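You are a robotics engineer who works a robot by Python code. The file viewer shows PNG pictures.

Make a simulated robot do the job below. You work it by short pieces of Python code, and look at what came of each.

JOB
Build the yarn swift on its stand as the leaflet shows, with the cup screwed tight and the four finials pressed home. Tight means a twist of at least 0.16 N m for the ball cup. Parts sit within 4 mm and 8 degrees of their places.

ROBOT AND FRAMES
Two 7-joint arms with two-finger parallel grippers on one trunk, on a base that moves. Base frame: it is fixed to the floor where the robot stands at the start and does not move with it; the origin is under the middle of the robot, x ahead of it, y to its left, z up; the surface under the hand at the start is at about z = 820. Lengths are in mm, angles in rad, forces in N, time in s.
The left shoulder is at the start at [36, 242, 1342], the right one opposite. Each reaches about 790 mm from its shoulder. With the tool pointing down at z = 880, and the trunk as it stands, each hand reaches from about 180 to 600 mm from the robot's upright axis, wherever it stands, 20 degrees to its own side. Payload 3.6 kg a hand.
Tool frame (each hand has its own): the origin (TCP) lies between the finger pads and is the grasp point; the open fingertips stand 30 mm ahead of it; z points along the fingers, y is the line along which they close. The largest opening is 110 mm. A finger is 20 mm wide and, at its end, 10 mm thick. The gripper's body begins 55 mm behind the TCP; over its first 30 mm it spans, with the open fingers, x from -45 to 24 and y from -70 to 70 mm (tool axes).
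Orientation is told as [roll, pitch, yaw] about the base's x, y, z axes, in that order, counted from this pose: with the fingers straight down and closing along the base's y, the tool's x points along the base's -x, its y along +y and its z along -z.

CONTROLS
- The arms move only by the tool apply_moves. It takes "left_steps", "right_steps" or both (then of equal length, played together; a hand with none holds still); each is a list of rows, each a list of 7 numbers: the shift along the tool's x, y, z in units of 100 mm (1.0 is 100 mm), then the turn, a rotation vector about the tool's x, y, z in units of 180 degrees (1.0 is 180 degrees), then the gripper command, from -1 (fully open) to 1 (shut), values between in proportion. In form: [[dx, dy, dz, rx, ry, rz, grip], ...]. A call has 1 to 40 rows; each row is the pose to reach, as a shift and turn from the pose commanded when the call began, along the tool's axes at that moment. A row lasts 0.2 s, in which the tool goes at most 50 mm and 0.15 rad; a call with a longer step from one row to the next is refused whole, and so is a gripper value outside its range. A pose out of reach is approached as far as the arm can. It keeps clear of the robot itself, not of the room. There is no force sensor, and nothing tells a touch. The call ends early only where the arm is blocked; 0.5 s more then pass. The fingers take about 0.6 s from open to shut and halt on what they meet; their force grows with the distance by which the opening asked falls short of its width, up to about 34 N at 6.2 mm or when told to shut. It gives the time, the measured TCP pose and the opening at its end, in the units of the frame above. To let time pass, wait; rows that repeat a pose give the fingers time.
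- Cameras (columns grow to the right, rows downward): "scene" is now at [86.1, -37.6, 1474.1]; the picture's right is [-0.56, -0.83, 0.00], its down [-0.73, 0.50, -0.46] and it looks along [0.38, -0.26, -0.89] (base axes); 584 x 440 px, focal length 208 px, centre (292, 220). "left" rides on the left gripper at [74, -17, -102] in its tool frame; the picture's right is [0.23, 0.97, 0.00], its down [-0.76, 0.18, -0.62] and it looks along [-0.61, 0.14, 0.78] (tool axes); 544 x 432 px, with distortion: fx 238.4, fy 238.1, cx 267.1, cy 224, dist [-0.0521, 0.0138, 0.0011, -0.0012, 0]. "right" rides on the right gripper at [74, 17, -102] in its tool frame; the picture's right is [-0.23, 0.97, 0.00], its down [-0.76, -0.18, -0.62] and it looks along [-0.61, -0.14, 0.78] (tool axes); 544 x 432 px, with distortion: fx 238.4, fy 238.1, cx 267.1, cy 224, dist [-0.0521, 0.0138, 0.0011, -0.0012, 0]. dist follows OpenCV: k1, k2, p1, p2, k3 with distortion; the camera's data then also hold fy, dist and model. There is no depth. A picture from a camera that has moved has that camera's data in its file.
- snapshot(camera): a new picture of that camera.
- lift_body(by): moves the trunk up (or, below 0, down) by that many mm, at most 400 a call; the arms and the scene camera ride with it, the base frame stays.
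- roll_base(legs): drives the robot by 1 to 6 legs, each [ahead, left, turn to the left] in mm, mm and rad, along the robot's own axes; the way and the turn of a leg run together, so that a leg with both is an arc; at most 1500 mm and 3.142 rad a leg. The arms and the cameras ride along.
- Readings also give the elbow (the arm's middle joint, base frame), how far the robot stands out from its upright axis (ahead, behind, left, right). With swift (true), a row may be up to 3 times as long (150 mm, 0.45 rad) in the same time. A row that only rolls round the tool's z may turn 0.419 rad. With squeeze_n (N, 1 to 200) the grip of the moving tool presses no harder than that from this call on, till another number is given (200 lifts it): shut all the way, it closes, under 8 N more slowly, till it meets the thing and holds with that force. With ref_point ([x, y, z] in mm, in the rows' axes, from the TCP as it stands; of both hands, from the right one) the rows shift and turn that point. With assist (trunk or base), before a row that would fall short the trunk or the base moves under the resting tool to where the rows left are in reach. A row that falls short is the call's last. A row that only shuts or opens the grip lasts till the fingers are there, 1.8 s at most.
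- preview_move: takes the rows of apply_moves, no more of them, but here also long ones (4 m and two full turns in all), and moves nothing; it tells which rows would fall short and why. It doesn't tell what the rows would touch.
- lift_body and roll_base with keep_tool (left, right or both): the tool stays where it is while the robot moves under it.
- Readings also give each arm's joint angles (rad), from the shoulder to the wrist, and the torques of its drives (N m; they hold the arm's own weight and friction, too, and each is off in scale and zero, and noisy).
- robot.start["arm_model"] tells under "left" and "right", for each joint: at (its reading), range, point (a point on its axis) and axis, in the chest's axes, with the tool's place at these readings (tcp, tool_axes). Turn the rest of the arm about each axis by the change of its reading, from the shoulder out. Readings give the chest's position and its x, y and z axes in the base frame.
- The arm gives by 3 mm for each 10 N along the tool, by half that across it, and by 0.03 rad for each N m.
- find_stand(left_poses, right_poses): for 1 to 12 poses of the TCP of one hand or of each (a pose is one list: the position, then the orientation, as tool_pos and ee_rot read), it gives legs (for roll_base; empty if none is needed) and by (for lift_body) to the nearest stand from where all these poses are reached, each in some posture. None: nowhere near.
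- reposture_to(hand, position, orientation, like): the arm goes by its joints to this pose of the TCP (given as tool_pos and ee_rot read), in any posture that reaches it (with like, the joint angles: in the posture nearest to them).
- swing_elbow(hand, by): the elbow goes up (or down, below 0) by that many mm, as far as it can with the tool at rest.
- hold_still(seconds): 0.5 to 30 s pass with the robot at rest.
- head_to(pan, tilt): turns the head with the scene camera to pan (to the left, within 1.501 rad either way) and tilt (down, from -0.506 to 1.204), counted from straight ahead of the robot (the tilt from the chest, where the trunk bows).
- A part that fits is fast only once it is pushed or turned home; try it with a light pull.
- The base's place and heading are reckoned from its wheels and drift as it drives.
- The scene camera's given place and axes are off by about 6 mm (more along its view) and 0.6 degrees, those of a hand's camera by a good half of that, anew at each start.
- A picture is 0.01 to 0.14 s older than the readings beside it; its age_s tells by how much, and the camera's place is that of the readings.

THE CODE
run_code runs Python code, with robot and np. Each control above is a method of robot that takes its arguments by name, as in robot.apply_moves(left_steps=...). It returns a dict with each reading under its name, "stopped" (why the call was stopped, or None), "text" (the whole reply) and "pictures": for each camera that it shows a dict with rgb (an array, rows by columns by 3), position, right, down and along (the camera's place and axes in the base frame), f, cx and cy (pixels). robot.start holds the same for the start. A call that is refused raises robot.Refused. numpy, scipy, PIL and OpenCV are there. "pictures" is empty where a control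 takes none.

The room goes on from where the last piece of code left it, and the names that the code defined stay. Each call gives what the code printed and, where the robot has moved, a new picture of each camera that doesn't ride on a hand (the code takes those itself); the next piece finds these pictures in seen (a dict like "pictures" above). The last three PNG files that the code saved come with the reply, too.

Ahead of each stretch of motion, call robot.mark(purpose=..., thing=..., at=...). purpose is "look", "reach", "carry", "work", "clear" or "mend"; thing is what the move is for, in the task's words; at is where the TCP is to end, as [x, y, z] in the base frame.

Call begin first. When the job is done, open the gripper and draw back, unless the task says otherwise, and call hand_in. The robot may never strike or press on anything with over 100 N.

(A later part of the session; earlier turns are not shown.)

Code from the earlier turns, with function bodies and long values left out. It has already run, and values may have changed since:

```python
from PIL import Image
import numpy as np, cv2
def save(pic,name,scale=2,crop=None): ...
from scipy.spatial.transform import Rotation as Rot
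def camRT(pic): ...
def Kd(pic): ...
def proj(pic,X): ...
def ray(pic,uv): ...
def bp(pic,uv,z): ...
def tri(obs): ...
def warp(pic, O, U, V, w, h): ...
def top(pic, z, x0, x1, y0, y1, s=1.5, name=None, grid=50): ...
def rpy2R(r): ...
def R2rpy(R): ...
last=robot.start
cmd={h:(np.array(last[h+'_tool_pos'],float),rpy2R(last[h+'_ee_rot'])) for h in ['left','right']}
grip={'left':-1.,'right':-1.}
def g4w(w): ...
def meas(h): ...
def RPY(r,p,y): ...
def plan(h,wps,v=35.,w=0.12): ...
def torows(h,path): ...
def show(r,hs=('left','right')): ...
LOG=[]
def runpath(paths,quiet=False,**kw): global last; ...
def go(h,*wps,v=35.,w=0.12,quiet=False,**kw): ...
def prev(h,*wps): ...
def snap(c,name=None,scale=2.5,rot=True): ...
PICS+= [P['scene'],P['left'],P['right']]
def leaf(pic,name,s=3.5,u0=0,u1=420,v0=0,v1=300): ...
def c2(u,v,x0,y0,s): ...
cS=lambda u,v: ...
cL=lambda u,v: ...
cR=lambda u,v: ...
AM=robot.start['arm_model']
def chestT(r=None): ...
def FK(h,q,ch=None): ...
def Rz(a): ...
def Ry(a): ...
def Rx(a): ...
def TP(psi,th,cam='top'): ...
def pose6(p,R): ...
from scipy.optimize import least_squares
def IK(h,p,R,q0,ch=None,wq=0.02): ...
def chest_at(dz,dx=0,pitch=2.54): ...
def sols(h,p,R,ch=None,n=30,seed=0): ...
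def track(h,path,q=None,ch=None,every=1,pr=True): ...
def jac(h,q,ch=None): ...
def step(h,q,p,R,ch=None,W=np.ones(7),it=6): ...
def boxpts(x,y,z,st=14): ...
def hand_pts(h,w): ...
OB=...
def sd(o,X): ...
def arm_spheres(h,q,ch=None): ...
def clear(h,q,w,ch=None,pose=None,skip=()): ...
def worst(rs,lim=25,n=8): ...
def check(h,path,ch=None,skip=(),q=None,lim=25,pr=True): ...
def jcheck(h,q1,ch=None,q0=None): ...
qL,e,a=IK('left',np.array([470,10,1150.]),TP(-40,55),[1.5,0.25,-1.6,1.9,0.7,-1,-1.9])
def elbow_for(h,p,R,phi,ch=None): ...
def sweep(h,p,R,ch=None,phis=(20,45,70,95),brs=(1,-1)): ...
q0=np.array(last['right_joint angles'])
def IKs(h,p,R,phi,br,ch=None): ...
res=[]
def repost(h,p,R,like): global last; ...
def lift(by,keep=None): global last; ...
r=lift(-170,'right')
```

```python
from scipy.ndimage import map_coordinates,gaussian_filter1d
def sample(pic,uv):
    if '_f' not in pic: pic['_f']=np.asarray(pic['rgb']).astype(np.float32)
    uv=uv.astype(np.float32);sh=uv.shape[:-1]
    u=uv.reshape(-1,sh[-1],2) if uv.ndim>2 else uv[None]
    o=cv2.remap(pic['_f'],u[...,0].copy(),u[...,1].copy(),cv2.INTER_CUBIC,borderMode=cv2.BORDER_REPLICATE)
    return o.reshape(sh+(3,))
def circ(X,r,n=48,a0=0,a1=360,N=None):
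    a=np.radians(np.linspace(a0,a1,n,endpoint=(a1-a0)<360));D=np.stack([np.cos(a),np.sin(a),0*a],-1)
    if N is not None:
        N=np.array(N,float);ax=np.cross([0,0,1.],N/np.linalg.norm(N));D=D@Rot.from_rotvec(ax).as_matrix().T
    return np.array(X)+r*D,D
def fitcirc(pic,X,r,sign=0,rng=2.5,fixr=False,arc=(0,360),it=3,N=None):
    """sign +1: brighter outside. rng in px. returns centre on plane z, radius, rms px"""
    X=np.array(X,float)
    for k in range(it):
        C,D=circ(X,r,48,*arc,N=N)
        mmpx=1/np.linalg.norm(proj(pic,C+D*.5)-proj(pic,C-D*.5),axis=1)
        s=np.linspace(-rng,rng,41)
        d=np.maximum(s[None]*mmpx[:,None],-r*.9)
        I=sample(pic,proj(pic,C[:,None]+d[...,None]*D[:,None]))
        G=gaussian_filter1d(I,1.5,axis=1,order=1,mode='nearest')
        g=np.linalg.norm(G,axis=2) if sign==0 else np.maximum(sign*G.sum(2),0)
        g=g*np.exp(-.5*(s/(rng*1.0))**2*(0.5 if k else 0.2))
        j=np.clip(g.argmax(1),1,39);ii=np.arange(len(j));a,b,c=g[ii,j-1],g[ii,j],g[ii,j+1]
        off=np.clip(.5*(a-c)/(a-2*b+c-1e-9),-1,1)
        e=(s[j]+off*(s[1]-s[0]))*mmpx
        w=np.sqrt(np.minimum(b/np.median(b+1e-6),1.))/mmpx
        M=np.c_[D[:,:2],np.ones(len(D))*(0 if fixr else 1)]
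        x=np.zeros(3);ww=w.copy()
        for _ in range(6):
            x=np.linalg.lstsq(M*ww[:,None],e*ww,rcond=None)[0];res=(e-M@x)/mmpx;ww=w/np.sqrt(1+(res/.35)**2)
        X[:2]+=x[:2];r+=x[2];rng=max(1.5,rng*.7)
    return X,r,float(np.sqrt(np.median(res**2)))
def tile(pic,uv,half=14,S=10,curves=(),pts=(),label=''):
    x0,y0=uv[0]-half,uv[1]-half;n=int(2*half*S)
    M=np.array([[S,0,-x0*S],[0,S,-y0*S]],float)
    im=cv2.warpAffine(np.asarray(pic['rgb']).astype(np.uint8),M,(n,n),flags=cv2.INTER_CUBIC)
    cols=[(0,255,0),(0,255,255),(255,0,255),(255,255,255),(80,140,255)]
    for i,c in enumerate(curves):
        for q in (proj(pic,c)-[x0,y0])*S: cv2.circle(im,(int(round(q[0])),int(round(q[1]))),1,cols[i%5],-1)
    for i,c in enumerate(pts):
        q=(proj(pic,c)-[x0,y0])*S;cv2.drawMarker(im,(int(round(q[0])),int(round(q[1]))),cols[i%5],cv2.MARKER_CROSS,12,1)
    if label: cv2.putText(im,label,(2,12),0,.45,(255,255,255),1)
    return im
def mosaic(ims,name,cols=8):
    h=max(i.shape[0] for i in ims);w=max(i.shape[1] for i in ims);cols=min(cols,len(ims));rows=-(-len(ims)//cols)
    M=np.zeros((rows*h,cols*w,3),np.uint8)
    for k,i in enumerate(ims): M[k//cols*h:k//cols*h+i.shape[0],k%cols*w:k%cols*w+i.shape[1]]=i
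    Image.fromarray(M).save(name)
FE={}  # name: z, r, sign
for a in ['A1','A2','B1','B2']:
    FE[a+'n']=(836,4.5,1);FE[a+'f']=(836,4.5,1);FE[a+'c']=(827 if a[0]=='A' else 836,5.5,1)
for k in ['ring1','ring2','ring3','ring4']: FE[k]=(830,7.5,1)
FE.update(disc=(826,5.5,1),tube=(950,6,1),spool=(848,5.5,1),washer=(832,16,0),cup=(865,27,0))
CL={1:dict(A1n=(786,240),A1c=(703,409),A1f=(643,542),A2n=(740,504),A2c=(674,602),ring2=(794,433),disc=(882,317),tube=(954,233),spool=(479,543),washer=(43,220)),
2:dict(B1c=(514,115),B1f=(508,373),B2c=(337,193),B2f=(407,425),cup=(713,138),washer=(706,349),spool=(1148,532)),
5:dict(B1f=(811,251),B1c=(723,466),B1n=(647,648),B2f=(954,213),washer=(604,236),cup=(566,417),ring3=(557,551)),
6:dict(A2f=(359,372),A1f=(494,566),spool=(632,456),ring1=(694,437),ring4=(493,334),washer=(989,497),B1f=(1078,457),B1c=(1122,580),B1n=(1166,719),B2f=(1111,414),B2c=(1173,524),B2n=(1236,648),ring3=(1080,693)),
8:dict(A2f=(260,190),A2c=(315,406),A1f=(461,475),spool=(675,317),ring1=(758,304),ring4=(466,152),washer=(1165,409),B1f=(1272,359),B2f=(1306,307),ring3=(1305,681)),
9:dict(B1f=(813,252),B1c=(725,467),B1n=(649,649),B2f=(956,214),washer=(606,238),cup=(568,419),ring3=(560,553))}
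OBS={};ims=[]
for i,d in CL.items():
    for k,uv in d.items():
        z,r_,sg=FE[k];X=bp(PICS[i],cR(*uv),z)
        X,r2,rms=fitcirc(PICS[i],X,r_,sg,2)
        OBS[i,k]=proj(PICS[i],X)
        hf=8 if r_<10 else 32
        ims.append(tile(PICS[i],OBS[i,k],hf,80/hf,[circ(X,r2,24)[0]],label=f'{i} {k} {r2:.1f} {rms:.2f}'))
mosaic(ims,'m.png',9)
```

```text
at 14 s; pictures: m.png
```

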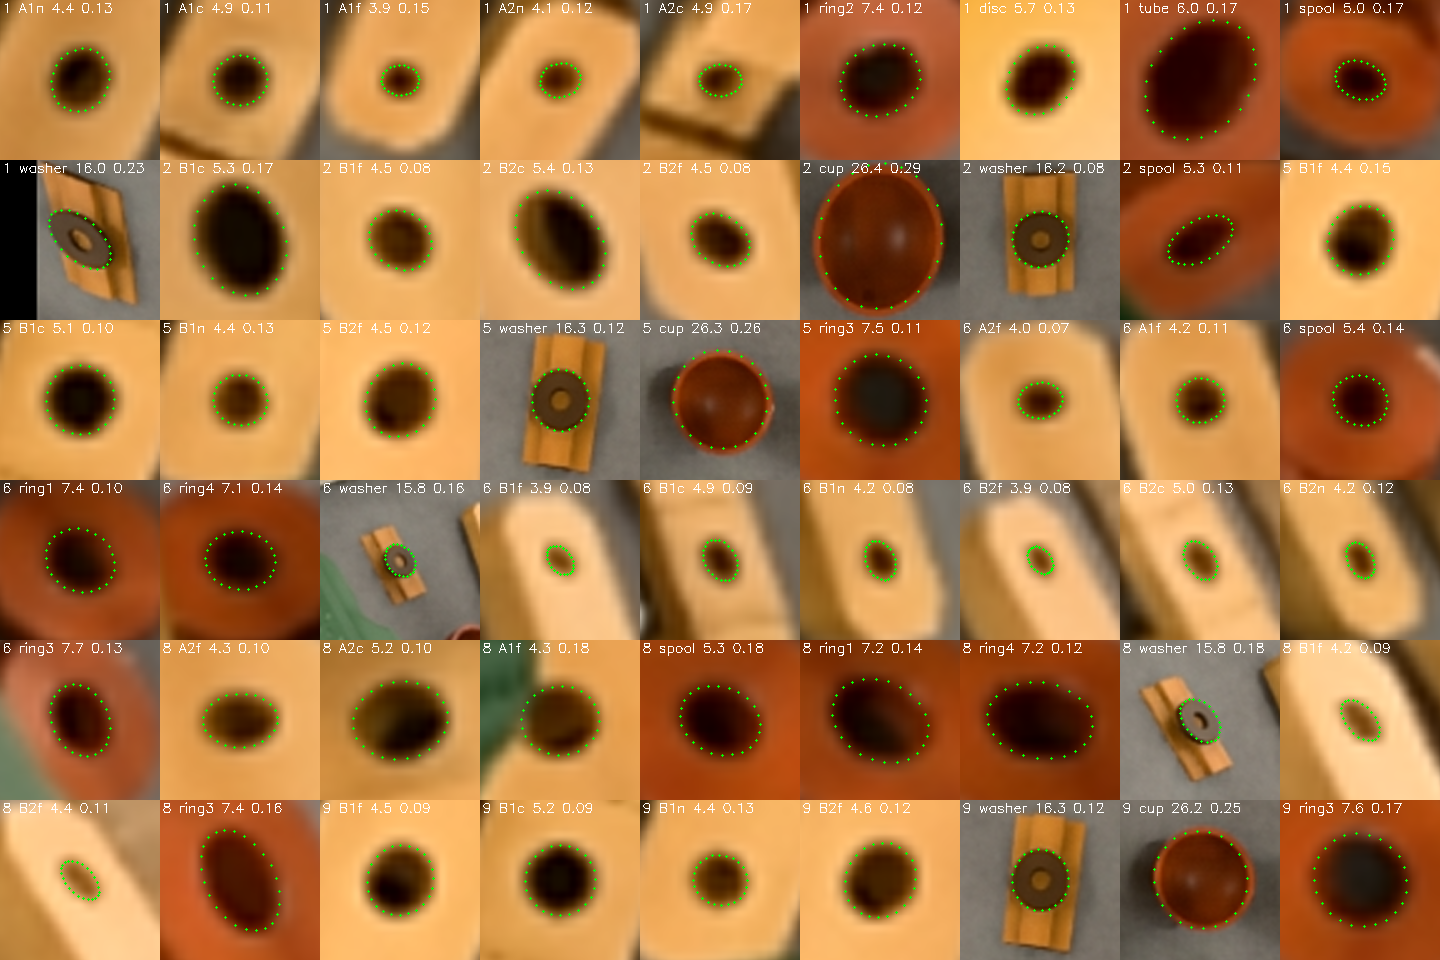

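```python
for i,p in enumerate(PICS):
    if 'hand' in p:
        pt,Rt=p['meas'];Rc,tc=camRT(p);print(i,p['hand'],np.round(Rt.T@(tc-pt),1),np.round((Rc@Rt).ravel(),3))
    p.setdefault('raw',camRT(p))
def orth(M):
    U,_,Vt=np.linalg.svd(M);return U@Vt
HE0={}
for h in ['left','right']:
    ps=[p for p in PICS if p.get('hand')==h]
    HE0[h]=(orth(sum(p['raw'][0]@p['meas'][1] for p in ps)).T,np.array([74,-17 if h=='left' else 17,-102.]))
HE={h:HE0[h] for h in HE0};SC=np.zeros(6)
def rv(x): return Rot.from_rotvec(x).as_matrix()
def setcam(p,he=None,d=np.zeros(6),sc=None):
    if 'hand' in p:
        Rh,th=(he or HE)[p['hand']];pt,Rt=p.get('pose',p['meas']);Rt=rv(d[3:])@Rt;pt=pt+d[:3]
        Rc=(Rt@Rh).T;t=pt+Rt@th
    else:
        sc=SC if sc is None else sc
        Rr,tr=p['raw'];Rr=orth(Rr);Rc=(rv(d[3:])@Rr.T@rv(sc[3:])).T;t=tr+Rr.T@sc[:3]+d[:3]
    p['right'],p['down'],p['along']=Rc;p['position']=t
GROUPS=[]  # (names, same z)
TOOLOBS=[]
def BA(pr=True,sp=.45,sr=.1):
    global HE,SC,PT
    names=sorted({k for i,k in OBS});ids=sorted({i for i,k in OBS})
    X0=np.array([PT[k] if k in PT else np.mean([bp(PICS[i],OBS[i,kk],FE[k][0]) for i,kk in OBS if kk==k],0) for k in names])
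    byp={i:([names.index(k) for ii,k in OBS if ii==i],np.array([OBS[ii,k] for ii,k in OBS if ii==i]),np.array([SIG.get((ii,k),.2) for ii,k in OBS if ii==i])) for i in ids}
    def un(x):
        he={h:(HE0[h][0]@rv(x[6*j+3:6*j+6]/100),HE0[h][1]+x[6*j:6*j+3]) for j,h in enumerate(['left','right'])}
        sc=x[12:18]*[1,1,1,.01,.01,.01];D=x[18:18+6*len(ids)].reshape(-1,6)*[1,1,1,.01,.01,.01]
        return he,sc,D,X0+x[18+6*len(ids):].reshape(-1,3)
    def f(x,det=False):
        he,sc,D,X=un(x);r=[];dd={}
        for j,i in enumerate(ids):
            setcam(PICS[i],he,D[j],sc);ix,uv,sg=byp[i];e=proj(PICS[i],X[ix])-uv;dd[i]=e
            e=e/sg[:,None];e=e/(1+(e/3)**2)**.25
            r.append(e.ravel());hand='hand' in PICS[i]
            r.append(D[j]/(np.r_[[sp]*3,[np.radians(sr)]*3] if hand else np.r_[[1.5]*3,[np.radians(.2)]*3]))
        r.append(x[:12]/np.tile([2.5]*3+[.6]*3,2));r.append(x[12:18]/np.r_[[6]*3,[1.]*3])
        Xd=dict(zip(names,X))
        for g in GROUPS:
            z=np.array([Xd[k][2] for k in g if k in Xd]);r.append((z-z.mean())/.25)
        L=[np.linalg.norm((Xd[a+e]-Xd[a+'c'])[:2]) for a in ['A1','A2','B1','B2'] for e in 'nf' if a+e in Xd and a+'c' in Xd]
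        r.append((np.array(L)-np.mean(L))/.15)
        r.append((X-X0).ravel()/50)
        if det: return dd,L
        return np.concatenate(r)
    s=least_squares(f,np.zeros(18+6*len(ids)+3*len(names)),max_nfev=25)
    HE,SC,D,X=un(s.x);dd,L=f(s.x,True);PT.update(zip(names,X))
    cov=np.linalg.inv(s.jac.T@s.jac);sdv=np.sqrt(np.diag(cov))
    for j,i in enumerate(ids): PICS[i]['d']=D[j]
    if pr:
        print('cost',round(s.cost,1),'n',len(OBS),'L',np.round(L,1))
        for j,h in enumerate(['left','right']): print(h,np.round(HE[h][1],2),np.round(np.degrees(s.x[6*j+3:6*j+6]/100),2),'sd',np.round(sdv[6*j:6*j+3],2),np.round(np.degrees(sdv[6*j+3:6*j+6]/100),2))
        print('scene',np.round(SC[:3],1),np.round(np.degrees(SC[3:]),2))
        for j,i in enumerate(ids): print(i,PICS[i].get('hand','scene'),len(dd[i]),'rms',round(float(np.sqrt((dd[i]**2).mean())),2),'max',round(float(abs(dd[i]).max()),2),np.round(D[j,:3],1),np.round(np.degrees(D[j,3:]),2))
        print({k:list(np.round(PT[k],1).astype(float)) for k in names} if pr==2 else '')
PT={};SIG={}
GROUPS=[['A1n','A1f','A2n','A2f','B1n','B1f','B2n','B2f','B1c','B2c'],['A1c','A2c'],['ring1','ring2','ring3','ring4']]
for k in list(OBS):
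    if k[1]=='cup': SIG[k]=.5
np.set_printoptions(suppress=True,linewidth=200,legacy='1.25')
BA(2)
```

```text
1 left [  72.5  -15.8 -102.8] [ 0.228  0.974 -0.003 -0.761  0.176 -0.624 -0.608  0.144  0.781]
2 right [  73.1   17.1 -102. ] [-0.228  0.974 -0.    -0.762 -0.179 -0.622 -0.606 -0.142  0.783]
3 right [ 73.9  15.5 -99.5] [-0.229  0.973 -0.001 -0.761 -0.179 -0.623 -0.607 -0.142  0.782]
5 right [ 72.9  18.2 -99.8] [-0.227  0.974 -0.001 -0.762 -0.179 -0.622 -0.606 -0.14   0.783]
6 left [  75.1  -17.9 -102.2] [ 0.227  0.974 -0.003 -0.762  0.176 -0.624 -0.607  0.144  0.782]
8 left [  76.3  -18.1 -102.2] [ 0.226  0.974 -0.003 -0.761  0.175 -0.625 -0.609  0.144  0.78 ]
9 right [  72.7   17.8 -100.3] [-0.227  0.974 -0.002 -0.762 -0.179 -0.622 -0.607 -0.14   0.783]
cost 22.6 n 54 L [124.9 124.9 124.9 124.9 124.9 124.9 124.9 124.9]
left [  77.89  -18.22 -103.54] [-0.25 -0.26  0.03] sd [1.1  0.73 1.53] [0.11 0.08 0.11]
right [ 68.47  20.01 -99.59] [-0.1   0.01 -0.3 ] sd [1.18 0.82 1.67] [0.18 0.14 0.12]
scene [-0. -0.  0.] [ 0. -0.  0.]
1 left 10 rms 0.03 max 0.07 [0.  0.1 0. ] [-0.01  0.01  0.08]
2 right 7 rms 0.18 max 0.58 [ 0. -0. -0.] [-0.03  0.03 -0.  ]
5 right 7 rms 0.38 max 1.4 [-0.1 -0.4  0.2] [-0.07  0.02  0.05]
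6 left 13 rms 0.09 max 0.2 [-0.5  0.4 -0.4] [ 0.14 -0.   -0.03]
8 left 10 rms 0.08 max 0.15 [ 0.6 -0.3  0.5] [-0.05 -0.01 -0.03]
9 right 7 rms 0.15 max 0.54 [ 0.   0.2 -0.3] [ 0.05  0.01 -0.03]
{'A1c': [447.6, 51.1, 828.4], 'A1f': [571.0, 31.5, 836.6], 'A1n': [324.4, 71.0, 836.6], 'A2c': [637.8, 74.0, 828.4], 'A2f': [759.9, 47.6, 836.6], 'A2n': [515.7, 100.6, 836.6], 'B1c': [283.7, -444.1, 836.7], 'B1f': [398.6, -493.1, 836.6], 'B1n': [168.7, -395.2, 836.6], 'B2c': [292.6, -541.0, 836.6], 'B2f': [414.8, -567.0, 836.6], 'B2n': [170.5, -514.5, 836.6], 'cup': [312.7, -356.8, 860.9], 'disc': [355.3, 152.9, 824.5], 'ring1': [592.5, -161.8, 829.6], 'ring2': [450.2, 123.5, 829.6], 'ring3': [230.5, -338.3, 829.6], 'ring4': [751.8, -61.3, 829.6], 'spool': [596.2, -102.2, 845.8], 'tube': [289.3, 118.6, 948.7], 'washer': [412.6, -378.8, 832.4]}
at 14 s; pictures: none, as the robot has not moved
```

```python
for k in list(OBS):
    if k[1]=='cup': del OBS[k]
BA(1)
for p in PICS:
    setcam(p,d=p.get('d',np.zeros(6)))
def toolpts(pic,Y):
    pt,Rt=pic.get('pose',pic['meas']);d=pic.get('d',np.zeros(6));return np.array(Y,float)@(rv(d[3:])@Rt).T+pt+d[:3]
def line(a,b,n=20): return np.array(a,float)+(np.array(b,float)-a)*np.linspace(0,1,n)[:,None]
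ims=[]
for i in (8,9):
    p=PICS[i]
    for sy in (-1,1):
        y=sy*55
        cur=[toolpts(p,np.r_[line([10,y,-30],[10,y,30],30),line([10,y,30],[-10,y,30],10),line([-10,y,30],[-10,y,-30],30)]),toolpts(p,np.r_[line([10,y,30],[10,y+sy*10,30],6),line([10,y+sy*10,30],[10,y+sy*10,0],15)])]
        ims.append(tile(p,proj(p,toolpts(p,[0,y,10])),45,8,cur))
mosaic(ims,'m.png',2)
```

```text
cost 17.7 n 51 L [124.9 124.9 124.9 124.9 124.9 124.9 124.9 124.9]
left [  77.93  -18.11 -103.66] [-0.25 -0.27  0.03] sd [1.1  0.73 1.53] [0.11 0.08 0.11]
right [ 69.36  19.84 -99.26] [-0.23  0.06 -0.28] sd [1.25 0.82 1.68] [0.19 0.15 0.12]
scene [ 0. -0. -0.] [-0. -0.  0.]
1 left 10 rms 0.03 max 0.07 [0.  0.1 0. ] [-0.01  0.01  0.08]
2 right 6 rms 0.05 max 0.1 [-0. -0. -0.] [-0.03  0.03  0.02]
5 right 6 rms 0.05 max 0.09 [-0.1 -0.4  0.1] [-0.06  0.03  0.03]
6 left 13 rms 0.1 max 0.19 [-0.5  0.4 -0.4] [ 0.14 -0.   -0.03]
8 left 10 rms 0.08 max 0.14 [ 0.6 -0.3  0.5] [-0.05 -0.01 -0.03]
9 right 6 rms 0.05 max 0.11 [-0.   0.3 -0.3] [ 0.05  0.01 -0.04]
at 14 s; pictures: m.png
```

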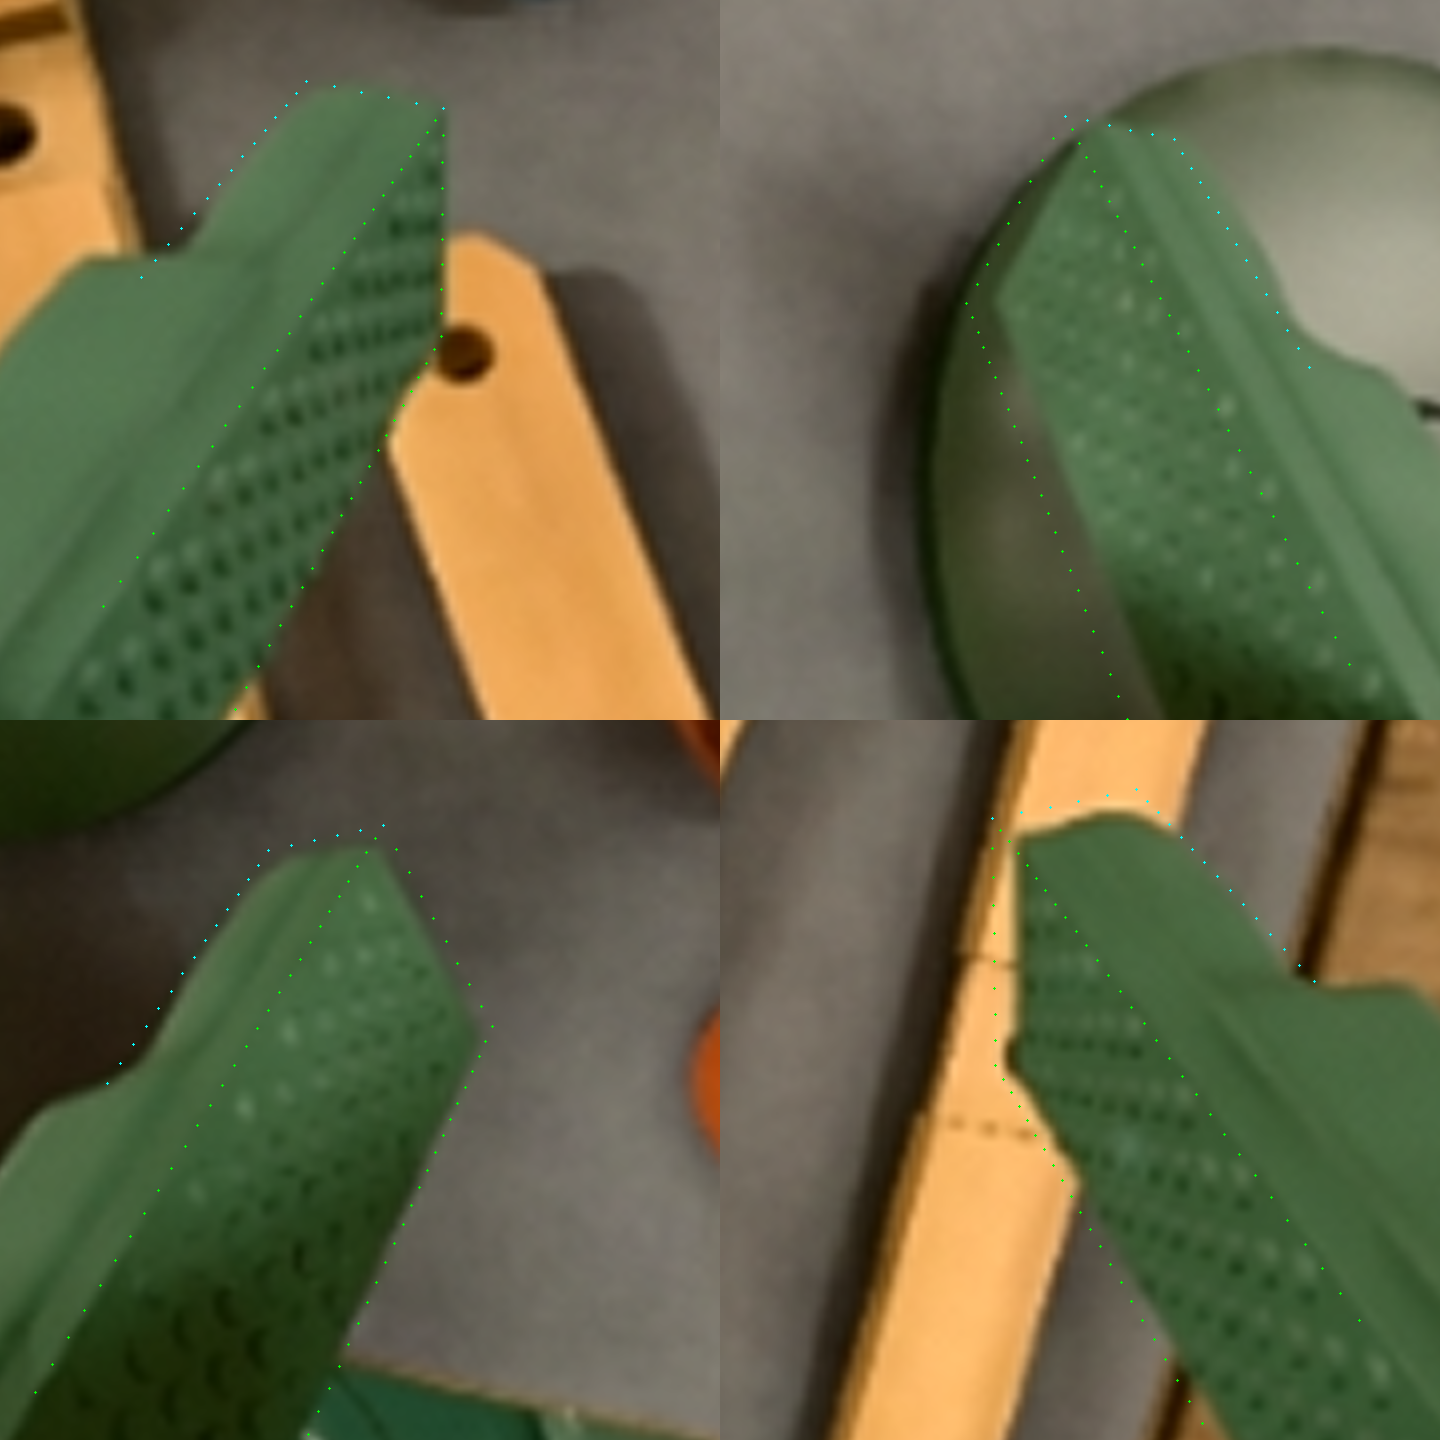

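```python
TO=[]
for i,h,cs in ((8,'left',{(-1,1):(444,112),(-1,-1):(444,335),(1,1):(1092-720,127),(1,-1):(996-720,302)}),(9,'right',{(-1,1):(378,130),(-1,-1):(478,315),(1,1):(1016-720,116),(1,-1):(1018-720,330)})):
    p=PICS[i]
    for (sy,sx),uv in cs.items():
        c=proj(p,toolpts(p,[0,sy*55,10]));TO.append((h,'f',sx,sy,c-45+np.array(uv)/8,.6))
ims=[]
for h,i,bl in (('left',6,[(297,677),(501,707),(934,764),(1081,783)]),('right',5,[(185,794),(348,776),(843,711),(1080,677)])):
    im=np.asarray(PICS[i]['rgb']).astype(float)
    for k,uv in enumerate(bl):
        u,v=map(int,np.round(cR(*uv)));pa=im[v-14:v+15,u-14:u+15]
        gq=(pa[...,1]-pa[...,0]);m=(gq<0.5*np.percentile(gq,70)).astype(float)
        yy,xx=np.mgrid[-14:15,-14:15];c=np.array([u+(m*xx).sum()/m.sum(),v+(m*yy).sum()/m.sum()])
        print(h,k,c,cR(*uv),m.sum());TO.append((h,'b',[1,0,0,1][k],[-1,-1,1,1][k],c,.6))
def toolres(he,g):
    r=[]
    for h,t,a,sy,uv,sg in TO:
        Y=np.array([a*(10+g[0]),sy*(55+g[1]),30+g[2]]) if t=='f' else np.array([24+g[3],sy*([22,44][a]+g[4+a]),-62+g[6]])
        pic=dict(f=238.4,fy=238.1,cx=267.1,cy=224,dist=PICS[1]['dist'],position=he[h][1]);pic['right'],pic['down'],pic['along']=he[h][0].T
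        r.append((proj(pic,Y)-uv)/sg)
    return np.r_[np.concatenate(r),g/[.4,1.5,.7,3,20,20,20]]
def BA(pr=True,sp=.45,sr=.1):
    global HE,SC,PT,GG
    names=sorted({k for i,k in OBS});ids=sorted({i for i,k in OBS})
    X0=np.array([PT[k] if k in PT else np.mean([bp(PICS[i],OBS[i,kk],FE[k][0]) for i,kk in OBS if kk==k],0) for k in names])
    byp={i:([names.index(k) for ii,k in OBS if ii==i],np.array([OBS[ii,k] for ii,k in OBS if ii==i]),np.array([SIG.get((ii,k),.2) for ii,k in OBS if ii==i])) for i in ids}
    n0=25
    def un(x):
        he={h:(HE0[h][0]@rv(x[6*j+3:6*j+6]/100),HE0[h][1]+x[6*j:6*j+3]) for j,h in enumerate(['left','right'])}
        sc=x[12:18]*[1,1,1,.01,.01,.01];D=x[n0:n0+6*len(ids)].reshape(-1,6)*[1,1,1,.01,.01,.01]
        return he,sc,D,X0+x[n0+6*len(ids):].reshape(-1,3)
    def f(x,det=False):
        he,sc,D,X=un(x);r=[];dd={}
        for j,i in enumerate(ids):
            setcam(PICS[i],he,D[j],sc);ix,uv,sg=byp[i];e=proj(PICS[i],X[ix])-uv;dd[i]=e
            e=e/sg[:,None];e=e/(1+(e/3)**2)**.25
            r.append(e.ravel());hand='hand' in PICS[i]
            r.append(D[j]/(np.r_[[sp]*3,[np.radians(sr)]*3] if hand else np.r_[[1.5]*3,[np.radians(.2)]*3]))
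        r.append(x[:12]/np.tile([2.5]*3+[.6]*3,2));r.append(x[12:18]/np.r_[[6]*3,[1.]*3])
        Xd=dict(zip(names,X))
        for g in GROUPS:
            z=np.array([Xd[k][2] for k in g if k in Xd]);r.append((z-z.mean())/.25)
        L=[np.linalg.norm((Xd[a+e]-Xd[a+'c'])[:2]) for a in ['A1','A2','B1','B2'] for e in 'nf' if a+e in Xd and a+'c' in Xd]
        r.append((np.array(L)-125)/.15)
        r.append((X-X0).ravel()/50);tr=toolres(he,x[18:25]);r.append(tr)
        if det: return dd,L,tr
        return np.concatenate(r)
    s=least_squares(f,np.zeros(n0+6*len(ids)+3*len(names)),max_nfev=25)
    HE,SC,D,X=un(s.x);dd,L,tr=f(s.x,True);PT.update(zip(names,X));GG=s.x[18:25]
    cov=np.linalg.inv(s.jac.T@s.jac);sdv=np.sqrt(np.diag(cov))
    for j,i in enumerate(ids): PICS[i]['d']=D[j]
    for p in PICS: p.setdefault('raw',camRT(p));setcam(p,d=p.get('d',np.zeros(6)))
    if pr:
        print('cost',round(s.cost,1),'n',len(OBS),'geom',np.round(GG,1),'toolres',np.round(abs(tr).max(),1))
        for j,h in enumerate(['left','right']): print(h,np.round(HE[h][1],2),np.round(np.degrees(s.x[6*j+3:6*j+6]/100),2),'sd',np.round(sdv[6*j:6*j+3],2),np.round(np.degrees(sdv[6*j+3:6*j+6]/100),2))
        print('scene',np.round(SC[:3],1),np.round(np.degrees(SC[3:]),2))
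        for j,i in enumerate(ids): print(i,PICS[i].get('hand','scene'),len(dd[i]),'rms',round(float(np.sqrt((dd[i]**2).mean())),2),'max',round(float(abs(dd[i]).max()),2),np.round(D[j,:3],1),np.round(np.degrees(D[j,3:]),2))
        if pr==2: print({k:list(np.round(PT[k],1)) for k in names})
# scene observations: first a rough shift from the yellow disc
ims=[]
for i in (7,10):
    p=PICS[i]
    for k in PT:
        if k in ('cup','washer'): continue
        ims.append(tile(p,proj(p,PT[k]),8,10,pts=[PT[k]],label=f'{i} {k}'))
mosaic(ims,'m.png',10)
BA(2)
```

```text
left 0 [117.95061728 270.72016461] (118.3, 270.3) 243.0
left 1 [200.21495327 282.51401869] (199.9, 282.3) 214.0
left 2 [374.94140625 303.109375  ] (373.1, 305.1) 256.0
left 3 [432.6793722  306.72421525] (431.9, 312.7) 446.0
right 0 [ 73.37854251 318.02834008] (73.5, 317.1) 494.0
right 1 [137.43642612 310.21993127] (138.7, 309.9) 291.0
right 2 [336.66326531 284.28231293] (336.7, 283.9) 294.0
right 3 [431.99390244 271.13414634] (431.5, 270.3) 328.0
cost 70.7 n 51 geom [-0.7  0.9  0.3 -0.7  3.5  2.2 -1.5] toolres 6.2
left [  76.97  -19.63 -102.92] [-0.2  -0.17  0.4 ] sd [0.59 0.27 0.94] [0.08 0.07 0.07]
right [ 70.21  20.2  -96.7 ] [-0.56 -0.12 -0.11] sd [0.6  0.31 0.89] [0.1  0.09 0.07]
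scene [-0. -0.  0.] [-0.  0.  0.]
1 left 10 rms 0.07 max 0.21 [0.3 0.3 0.3] [-0.05 -0.06  0.16]
2 right 6 rms 0.09 max 0.16 [-0.5  0.5 -0.1] [0.05 0.15 0.02]
5 right 6 rms 0.05 max 0.14 [-0.2 -0.5  0.3] [-0.11  0.02 -0.01]
6 left 13 rms 0.1 max 0.22 [-0.4  0.2 -0.5] [0.17 0.01 0.1 ]
8 left 10 rms 0.09 max 0.16 [ 0.9 -0.6  0.2] [-0.01 -0.    0.1 ]
9 right 6 rms 0.07 max 0.11 [-0.1  0.1 -0.1] [ 0.01 -0.   -0.08]
{'A1c': [449.1, 51.3, 826.7], 'A1f': [572.6, 31.6, 835.1], 'A1n': [325.8, 71.6, 835.1], 'A2c': [639.9, 73.9, 826.7], 'A2f': [762.0, 47.0, 835.1], 'A2n': [517.8, 100.8, 835.1], 'B1c': [283.3, -443.3, 835.1], 'B1f': [398.0, -492.8, 835.0], 'B1n': [168.4, -393.9, 835.1], 'B2c': [291.8, -539.9, 835.1], 'B2f': [413.8, -566.5, 835.1], 'B2n': [169.7, -512.9, 835.1], 'disc': [356.5, 153.2, 824.8], 'ring1': [593.6, -162.3, 827.7], 'ring2': [452.2, 124.1, 827.8], 'ring3': [230.4, -337.1, 827.7], 'ring4': [753.9, -62.3, 827.8], 'spool': [597.4, -102.5, 844.2], 'tube': [290.5, 118.6, 948.8], 'washer': [412.4, -378.7, 830.5]}
at 14 s; pictures: m.png
```

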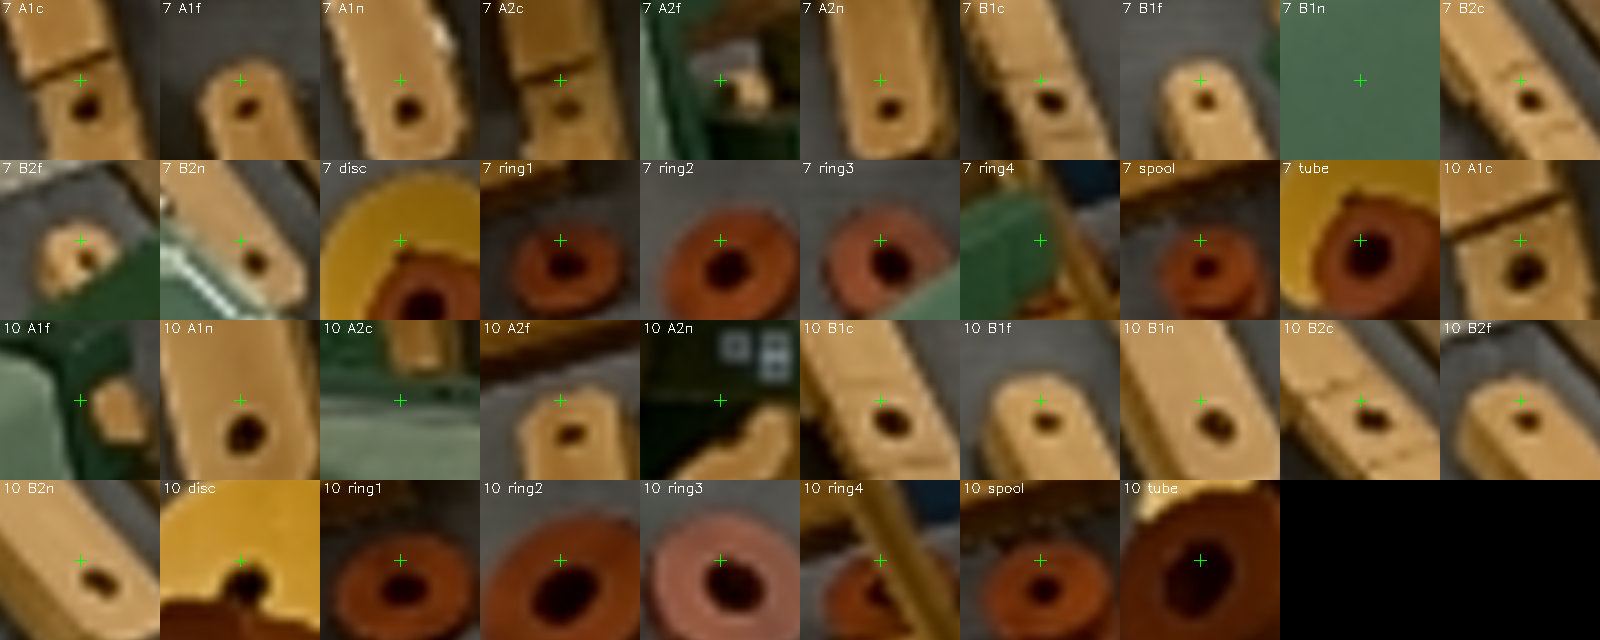

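```python
TO=[t for t in TO if t[1]=='f']
for h,bl in (('left',[(118.1,270.5),(200.1,282.4),(373.1,305.1),(431.9,312.7)]),('right',[(73.5,317.3),(138.7,309.9),(336.7,284.1),(431.7,270.6)])):
    for k,c in enumerate(bl): TO.append((h,'b',[1,0,0,1][k],[-1,-1,1,1][k],np.array(c),.6))
FE['B1c']=FE['B2c']=(836,5.2,1)
for i,ks in ((7,'A1c A1f A1n A2c A2n B1c B1f B2c B2n ring1 ring2 ring3 spool tube'),(10,'A1c A1n A2f B1c B1f B1n B2c B2f B2n ring1 ring2 ring3 spool tube')):
    p=PICS[i]
    for k in ks.split():
        X=bp(p,proj(p,PT[k])+[.6,2.4 if k!='tube' else 1.3],PT[k][2])
        X,r2,rms=fitcirc(p,X,FE[k][1],1,1.5);OBS[i,k]=proj(p,X);SIG[i,k]=.25
BA(2)
```

```text
cost 39.6 n 79 geom [-0.7  1.1  0.1 -0.5  3.2  1.9 -2.4] toolres 3.4
left [  77.39  -19.48 -103.33] [-0.22 -0.21  0.1 ] sd [0.57 0.26 0.91] [0.08 0.06 0.07]
right [ 70.3   19.78 -97.62] [-0.47  0.03 -0.23] sd [0.57 0.29 0.87] [0.1  0.09 0.07]
scene [ 0.6 -1.9  2.8] [ 0.49 -0.29  0.25]
1 left 10 rms 0.08 max 0.2 [-0.   0.4  0.1] [ 0.07 -0.01  0.12]
2 right 6 rms 0.08 max 0.13 [-0.1  0.3  0. ] [0.01 0.06 0.03]
5 right 6 rms 0.05 max 0.1 [-0.  -0.5  0.3] [-0.09 -0.    0.02]
6 left 13 rms 0.09 max 0.21 [-0.5  0.2 -0.5] [ 0.17  0.01 -0.02]
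7 scene 14 rms 0.07 max 0.22 [-0.1 -0.2  0. ] [ 0.01 -0.03  0.  ]
8 left 10 rms 0.09 max 0.16 [ 0.6 -0.6  0.3] [-0.01  0.   -0.03]
9 right 6 rms 0.06 max 0.09 [ 0.1  0.2 -0.1] [ 0.03 -0.02 -0.06]
10 scene 14 rms 0.1 max 0.25 [ 0.2  0.  -0.1] [-0.   -0.04 -0.01]
{'A1c': [448.3, 51.4, 827.7], 'A1f': [571.8, 32.0, 835.8], 'A1n': [324.9, 71.2, 835.8], 'A2c': [638.6, 74.3, 827.8], 'A2f': [760.7, 47.9, 835.7], 'A2n': [516.4, 100.7, 835.8], 'B1c': [283.8, -443.8, 835.9], 'B1f': [398.7, -492.9, 835.7], 'B1n': [168.8, -394.7, 835.8], 'B2c': [292.6, -540.5, 835.8], 'B2f': [414.8, -566.6, 835.8], 'B2n': [170.3, -514.3, 835.8], 'disc': [355.6, 153.0, 824.6], 'ring1': [593.2, -161.4, 828.7], 'ring2': [450.9, 123.9, 828.7], 'ring3': [230.6, -337.8, 828.7], 'ring4': [752.7, -61.1, 828.8], 'spool': [596.7, -101.8, 845.2], 'tube': [288.9, 113.1, 959.8], 'washer': [412.8, -378.7, 831.3]}
at 14 s; pictures: none, as the robot has not moved
```

```python
def sideview(pic,X,z0,z1,half=25,s=8,grid=True,label=''):
    """picture warped on the upright plane through X that faces the camera"""
    t=pic['position'];d=np.array([X[0]-t[0],X[1]-t[1],0.]);d/=np.linalg.norm(d);U=np.array([d[1],-d[0],0])
    w=int(2*half*s);h=int((z1-z0)*s)
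    im=warp(pic,np.array([X[0],X[1],z1])-U*half,U/s,[0,0,-1/s],w,h).copy()
    if grid:
        for z in range(int(np.ceil(z0/10))*10,int(z1)+1,10):
            j=int((z1-z)*s);cv2.line(im,(0,j),(12,j),(0,255,255),1);cv2.putText(im,str(z),(14,j+4),0,.4,(0,255,255),1)
        for a in range(-int(half)//5*5,int(half)+1,5):
            i=int((a+half)*s);cv2.line(im,(i,0),(i,14 if a==0 else 7),(0,255,255),1);cv2.line(im,(i,h-1),(i,h-(14 if a==0 else 7)),(0,255,255),1)
    if label: cv2.putText(im,label,(w-70,30),0,.5,(255,255,255),1)
    return im
def edges(pic,X,r,z0,z1,rng=2.5,axis=None):
    """lateral offset and half width of an upright rod seen in pic; U is the lateral unit vector"""
    t=pic['position'];d=np.array([X[0]-t[0],X[1]-t[1],0.]);D=np.linalg.norm(d);d/=D;U=np.array([d[1],-d[0],0])
    zs=np.linspace(z0,z1,15);out=[]
    for sg in (-1,1):
        s=np.linspace(-rng,rng,41)
        Y=np.array([X[0],X[1],0])+zs[:,None,None]*np.array([0,0,1.])+(sg*r+s)[None,:,None]*U
        if axis is not None: Y=Y+(zs[:,None,None]-X[2])*np.r_[axis[:2],0]
        G=gaussian_filter1d(sample(pic,proj(pic,Y)),1.5,axis=1,order=1,mode='nearest')
        g=np.linalg.norm(G,axis=2).mean(0);j=int(np.clip(g.argmax(),1,39));a,b,c=g[j-1:j+2]
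        out.append(sg*r+s[j]+np.clip(.5*(a-c)/(a-2*b+c-1e-9),-1,1)*(s[1]-s[0]))
    hw=(out[1]-out[0])/2
    return (out[0]+out[1])/2,hw*D/np.hypot(D,hw),U
SP=np.array([375.,-172,0])
for i in (1,5,9,10):
    X,r_,rms=fitcirc(PICS[i],[375,-172,830],90,0,4,it=4);print(i,np.round(X,1),round(r_,1),rms)
ims=[sideview(PICS[i],SP,815,1080,22,5,label=str(i)) for i in (1,2,5,6,7,8,10)]
mosaic(ims,'m.png',7)
ims=[sideview(PICS[i],PT['spool'],805,865,30,8,label=str(i)) for i in (1,2,8)]+[sideview(PICS[i],PT['ring1'],805,865,30,8,label=str(i)) for i in (8,)]+[sideview(PICS[i],PT['ring3'],805,865,30,8,label=str(i)) for i in (8,)]+[sideview(PICS[8],[312.5,-357],805,880,30,6.4)]
mosaic(ims,'m2.png',3)
```

```text
1 [ 372.6 -170.2  830. ] 90.1 0.2999407699924338
5 [ 373.4 -172.3  830. ] 89.4 0.13813170022628427
9 [ 373. -173.  830.] 90.3 0.3032374671600212
10 [ 372.8 -169.7  830. ] 90.0 0.21039717323934098
at 14 s; pictures: m.png, m2.png
```

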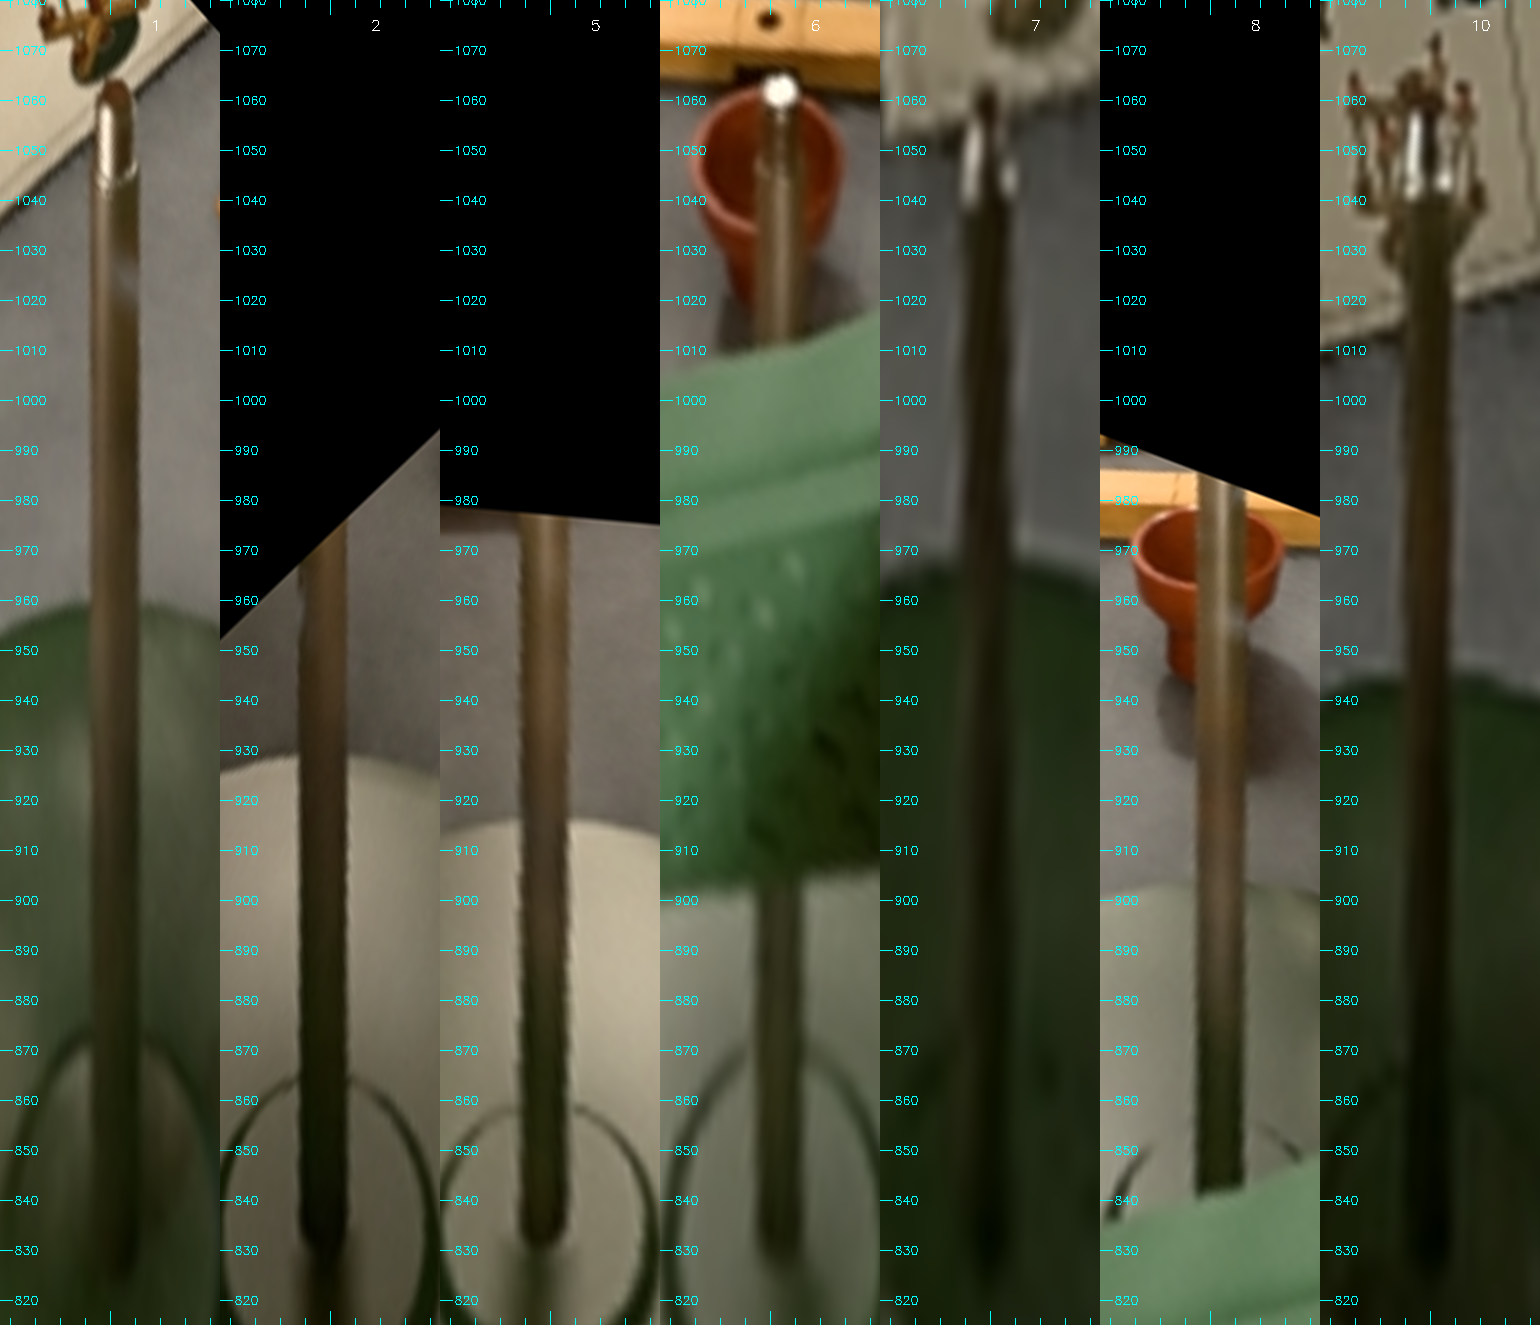

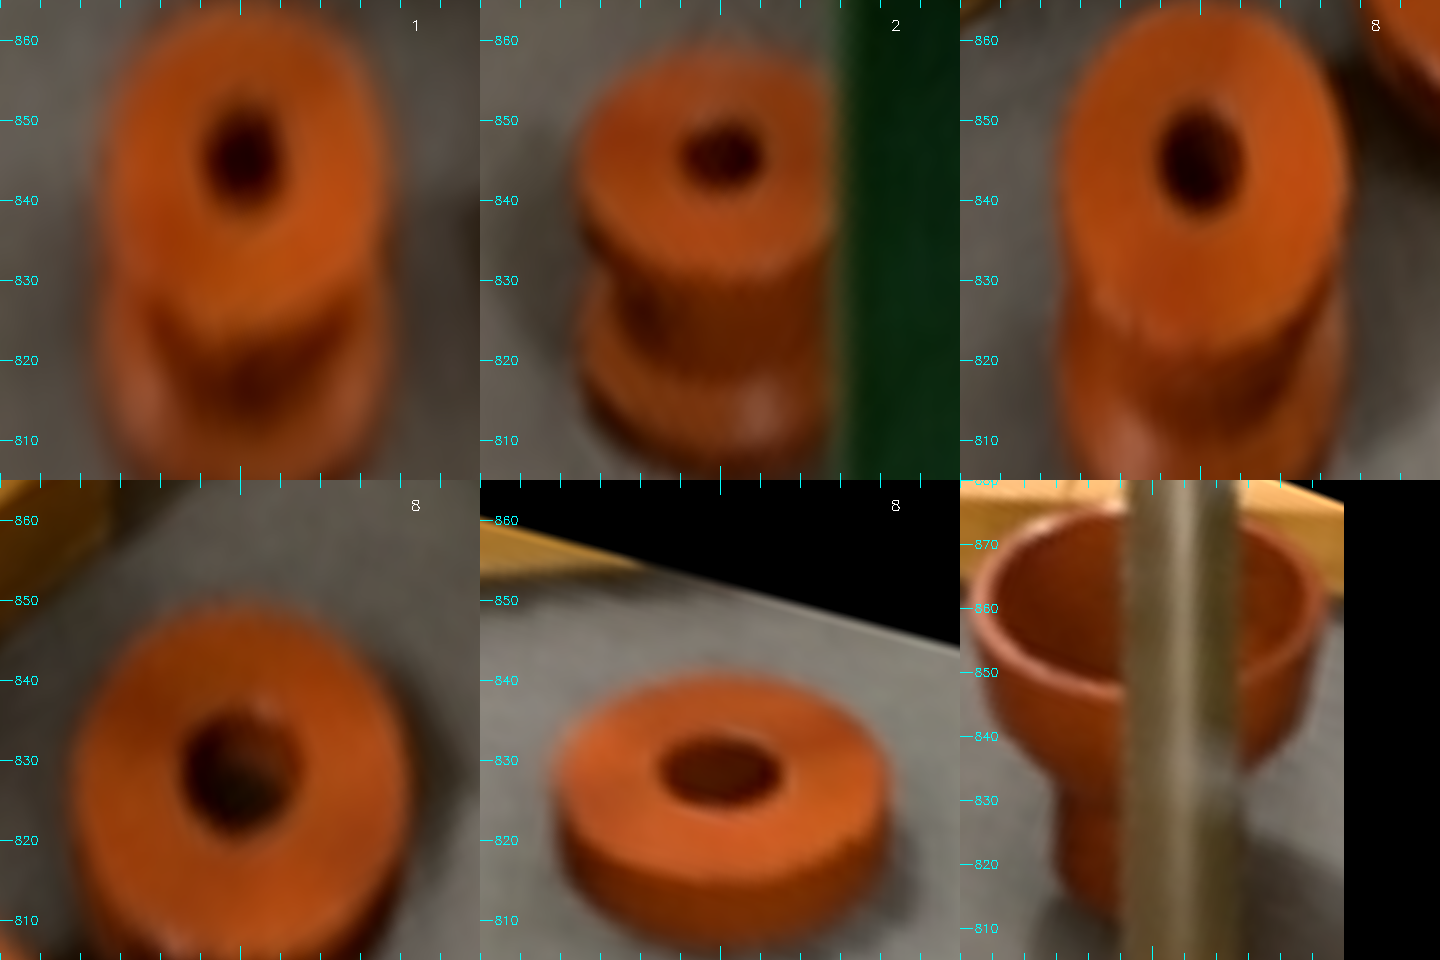

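```python
def rodfit(obs,X,r,pr=True):
    X=np.array(X,float)
    for it in range(3):
        A_=[];b_=[];hw=[]
        for i,z0,z1 in obs:
            o,w_,U=edges(PICS[i],X,r,z0,z1,2.5 if it==0 else 1.5);A_.append(U[:2]);b_.append(o);hw.append(w_)
        dx=np.linalg.lstsq(np.array(A_),np.array(b_),rcond=None)[0];X[:2]+=dx
    if pr: print(np.round(X,2),'res',np.round(np.array(b_)-np.array(A_)@dx,2),'hw',np.round(hw,2))
    return X
SP=rodfit([(1,970,1035),(2,870,920),(5,860,910),(5,925,970),(8,860,900),(8,905,940),(9,925,970),(6,845,895),(10,950,1000),(7,975,1030)],[373,-171,0],5)
TZ=819.8
def upd(n,X,r,h): OB[n]=('cyl',X[0],X[1],r,TZ,h)
upd('spindle',SP,5,1061);upd('standbase',SP,90,831);upd('tube',PT['tube'],16,960);upd('spool',PT['spool'],18,846);upd('disc',PT['disc'],30,825);upd('cup',[312.5,-357],28,861)
for k in ['ring1','ring2','ring3','ring4']: upd(k,PT[k],21,829)
for a in ['A1','A2','B1','B2']: OB[a]=('cap',PT[a+'n'][:2],PT[a+'f'][:2],17,TZ,836)
# finials and pegs
def blob(pic,uv,half=12):
    u,v=map(int,np.round(uv));pa=np.asarray(pic['rgb'])[max(v-half,0):v+half+1,max(u-half,0):u+half+1].astype(float)
    m=np.clip((pa[...,2]-pa[...,0])/(pa.sum(2)+30),0,1);m=(m>0.1).astype(float)
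    yy,xx=np.mgrid[:m.shape[0],:m.shape[1]];return np.array([max(u-half,0)+(m*xx).sum()/m.sum(),max(v-half,0)+(m*yy).sum()/m.sum()])
FIN={}
for k,X,ids in (('fin1',[497,-20,830],(1,2,6,8,10)),('fin2',[638,-14,830],(1,2,6,8,10)),('fin3',[262,47,830],(1,9,7,10)),('fin4',[288,156,830],(7,10))):
    X,e=tri([(PICS[i],blob(PICS[i],proj(PICS[i],X),14 if 'hand' in PICS[i] else 7)) for i in ids]);FIN[k]=X;print(k,np.round(X,1),e)
    upd(k,X,10,843)
PEG={}
for k,X in (('peg1',[697,-15,0]),('peg2',[687,-64,0]),('peg3',[677,-113,0]),('peg4',[667,-162,0])):
    print(k,np.round(proj(PICS[8],np.array(X)+[0,0,845])*2.5))
ims=[sideview(PICS[i],[682,-88],815,1030,100,3.8,label=str(i)) for i in (6,8)]
mosaic(ims,'m.png',2)
def hv(psi): return np.array([np.cos(np.radians(psi)),np.sin(np.radians(psi)),0])
def at(X,psi,a,z): return np.r_[(np.array([X[0],X[1],0.])-hv(psi)*a)[:2],z]
psi=-50;Rg=TP(psi,55);pg=at(PT['spool'],psi,14.5,848.3)
path=plan('left',[dict(p=pg-hv(psi)*30+[0,0,45],R=Rg,w=54),dict(p=pg)])
q=check('left',path,skip=('spool',))
sv=cmd['left'],grip['left']
for ps2 in (-50,-75,-95):
    cmd['left']=(pg,Rg);grip['left']=g4w(36)
    path=plan('left',[dict(p=pg+[-20,20,80]),dict(p=at(SP,ps2,60,1110),R=TP(ps2,55)),dict(p=at(SP,ps2,14.5,1100)),dict(p=at(SP,ps2,14.5,862))])
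    print(ps2);check('left',path,skip=('spool',),q=q,lim=40)
cmd['left'],grip['left']=sv
```

```text
[ 373.72 -170.76    0.  ] res [ 0.43  0.2   0.31  0.34  0.35  0.46  0.36  0.16 -0.1  -0.12] hw [4.88 4.82 4.86 4.88 4.88 4.89 4.98 4.79 4.73 4.89]
fin1 [497.4 -19.8 826.7] [array([ 0.1, -0.1]), array([0.4, 0.1]), array([-0.2, -0. ]), array([ 0. , -0.2]), array([0.3, 0.1])]
fin2 [637.6 -13.3 828.3] [array([ 0.1, -0. ]), array([ 0.2, -0. ]), array([-0.1, -0.2]), array([ 0.1, -0.5]), array([0.2, 0.2])]
fin3 [261.5  46.7 828.4] [array([0.2, 0.3]), array([0.3, 0.4]), array([-0.1, -0.2]), array([ 0.1, -0. ])]
fin4 [285.2 152.2 849.1] [array([-0.3, -0.8]), array([0.5, 1.2])]
peg1 [427. 226.]
peg2 [524. 211.]
peg3 [613. 198.]
peg4 [695. 187.]
  rows 7 ikerr 0.0 margin [1.51 0.59 0.8  0.39 2.14 1.75 0.89] min|j6| 0.48 qend [ 1.38  0.19 -1.77  1.32  0.65 -0.48 -2.11] elbow [ 367.  272. 1058.]
  clear: [(('fing', 'table'), 3, 6), (('fing', 'ring1'), 12, 6), (('fing', 'rack'), 15, 6), (('body', 'A1'), 15, 6), (('body', 'fin1'), 17, 6), (('body', 'table'), 23, 6)]
-50
  rows 21 ikerr 0.0 margin [1.07 0.42 0.6  0.21 1.57 1.24 0.92] min|j6| 0.55 qend [ 1.36  0.02 -1.97  1.91  0.45 -1.3  -1.25] elbow [ 364.  220. 1049.]
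  clear: [(('fore', 'tube'), 1, 20), (('fing', 'standbase'), 6, 20), (('fing', 'spindle'), 13, 14), (('fing', 'table'), 17, 20), (('cam', 'spindle'), 22, 19), (('body', 'standbase'), 26, 20), (('body', 'A1'), 34, 0), (('body', 'fin1'), 35, 0)]
-75
  rows 21 ikerr 0.0 margin [0.98 0.59 0.72 0.29 1.58 2.04 0.92] min|j6| 0.55 qend [ 1.33  0.19 -1.85  1.85  0.53 -0.68 -2.05] elbow [ 361.  272. 1043.]
  clear: [(('fore', 'tube'), 2, 20), (('fing', 'standbase'), 6, 20), (('fing', 'spindle'), 13, 14), (('fing', 'table'), 17, 20), (('cam', 'spindle'), 22, 19), (('body', 'standbase'), 26, 20), (('body', 'A1'), 34, 0), (('body', 'fin1'), 35, 0)]
-95
  rows 20 ikerr 16.1 margin [0.85 0.52 0.5  0.52 0.86 2.18 0.  ] min|j6| 0.15 qend [ 1.58  0.12 -2.07  1.69  1.34 -0.15 -3.  ] elbow [ 384.  252. 1111.]
  clear: [(('fing', 'standbase'), 6, 19), (('fing', 'spindle'), 13, 13), (('fing', 'table'), 17, 19), (('cam', 'spindle'), 22, 18), (('body', 'standbase'), 26, 19), (('body', 'A1'), 34, 0), (('body', 'fin1'), 35, 0), (('fing', 'ring1'), 36, 0)]
at 14 s; pictures: m.png
```

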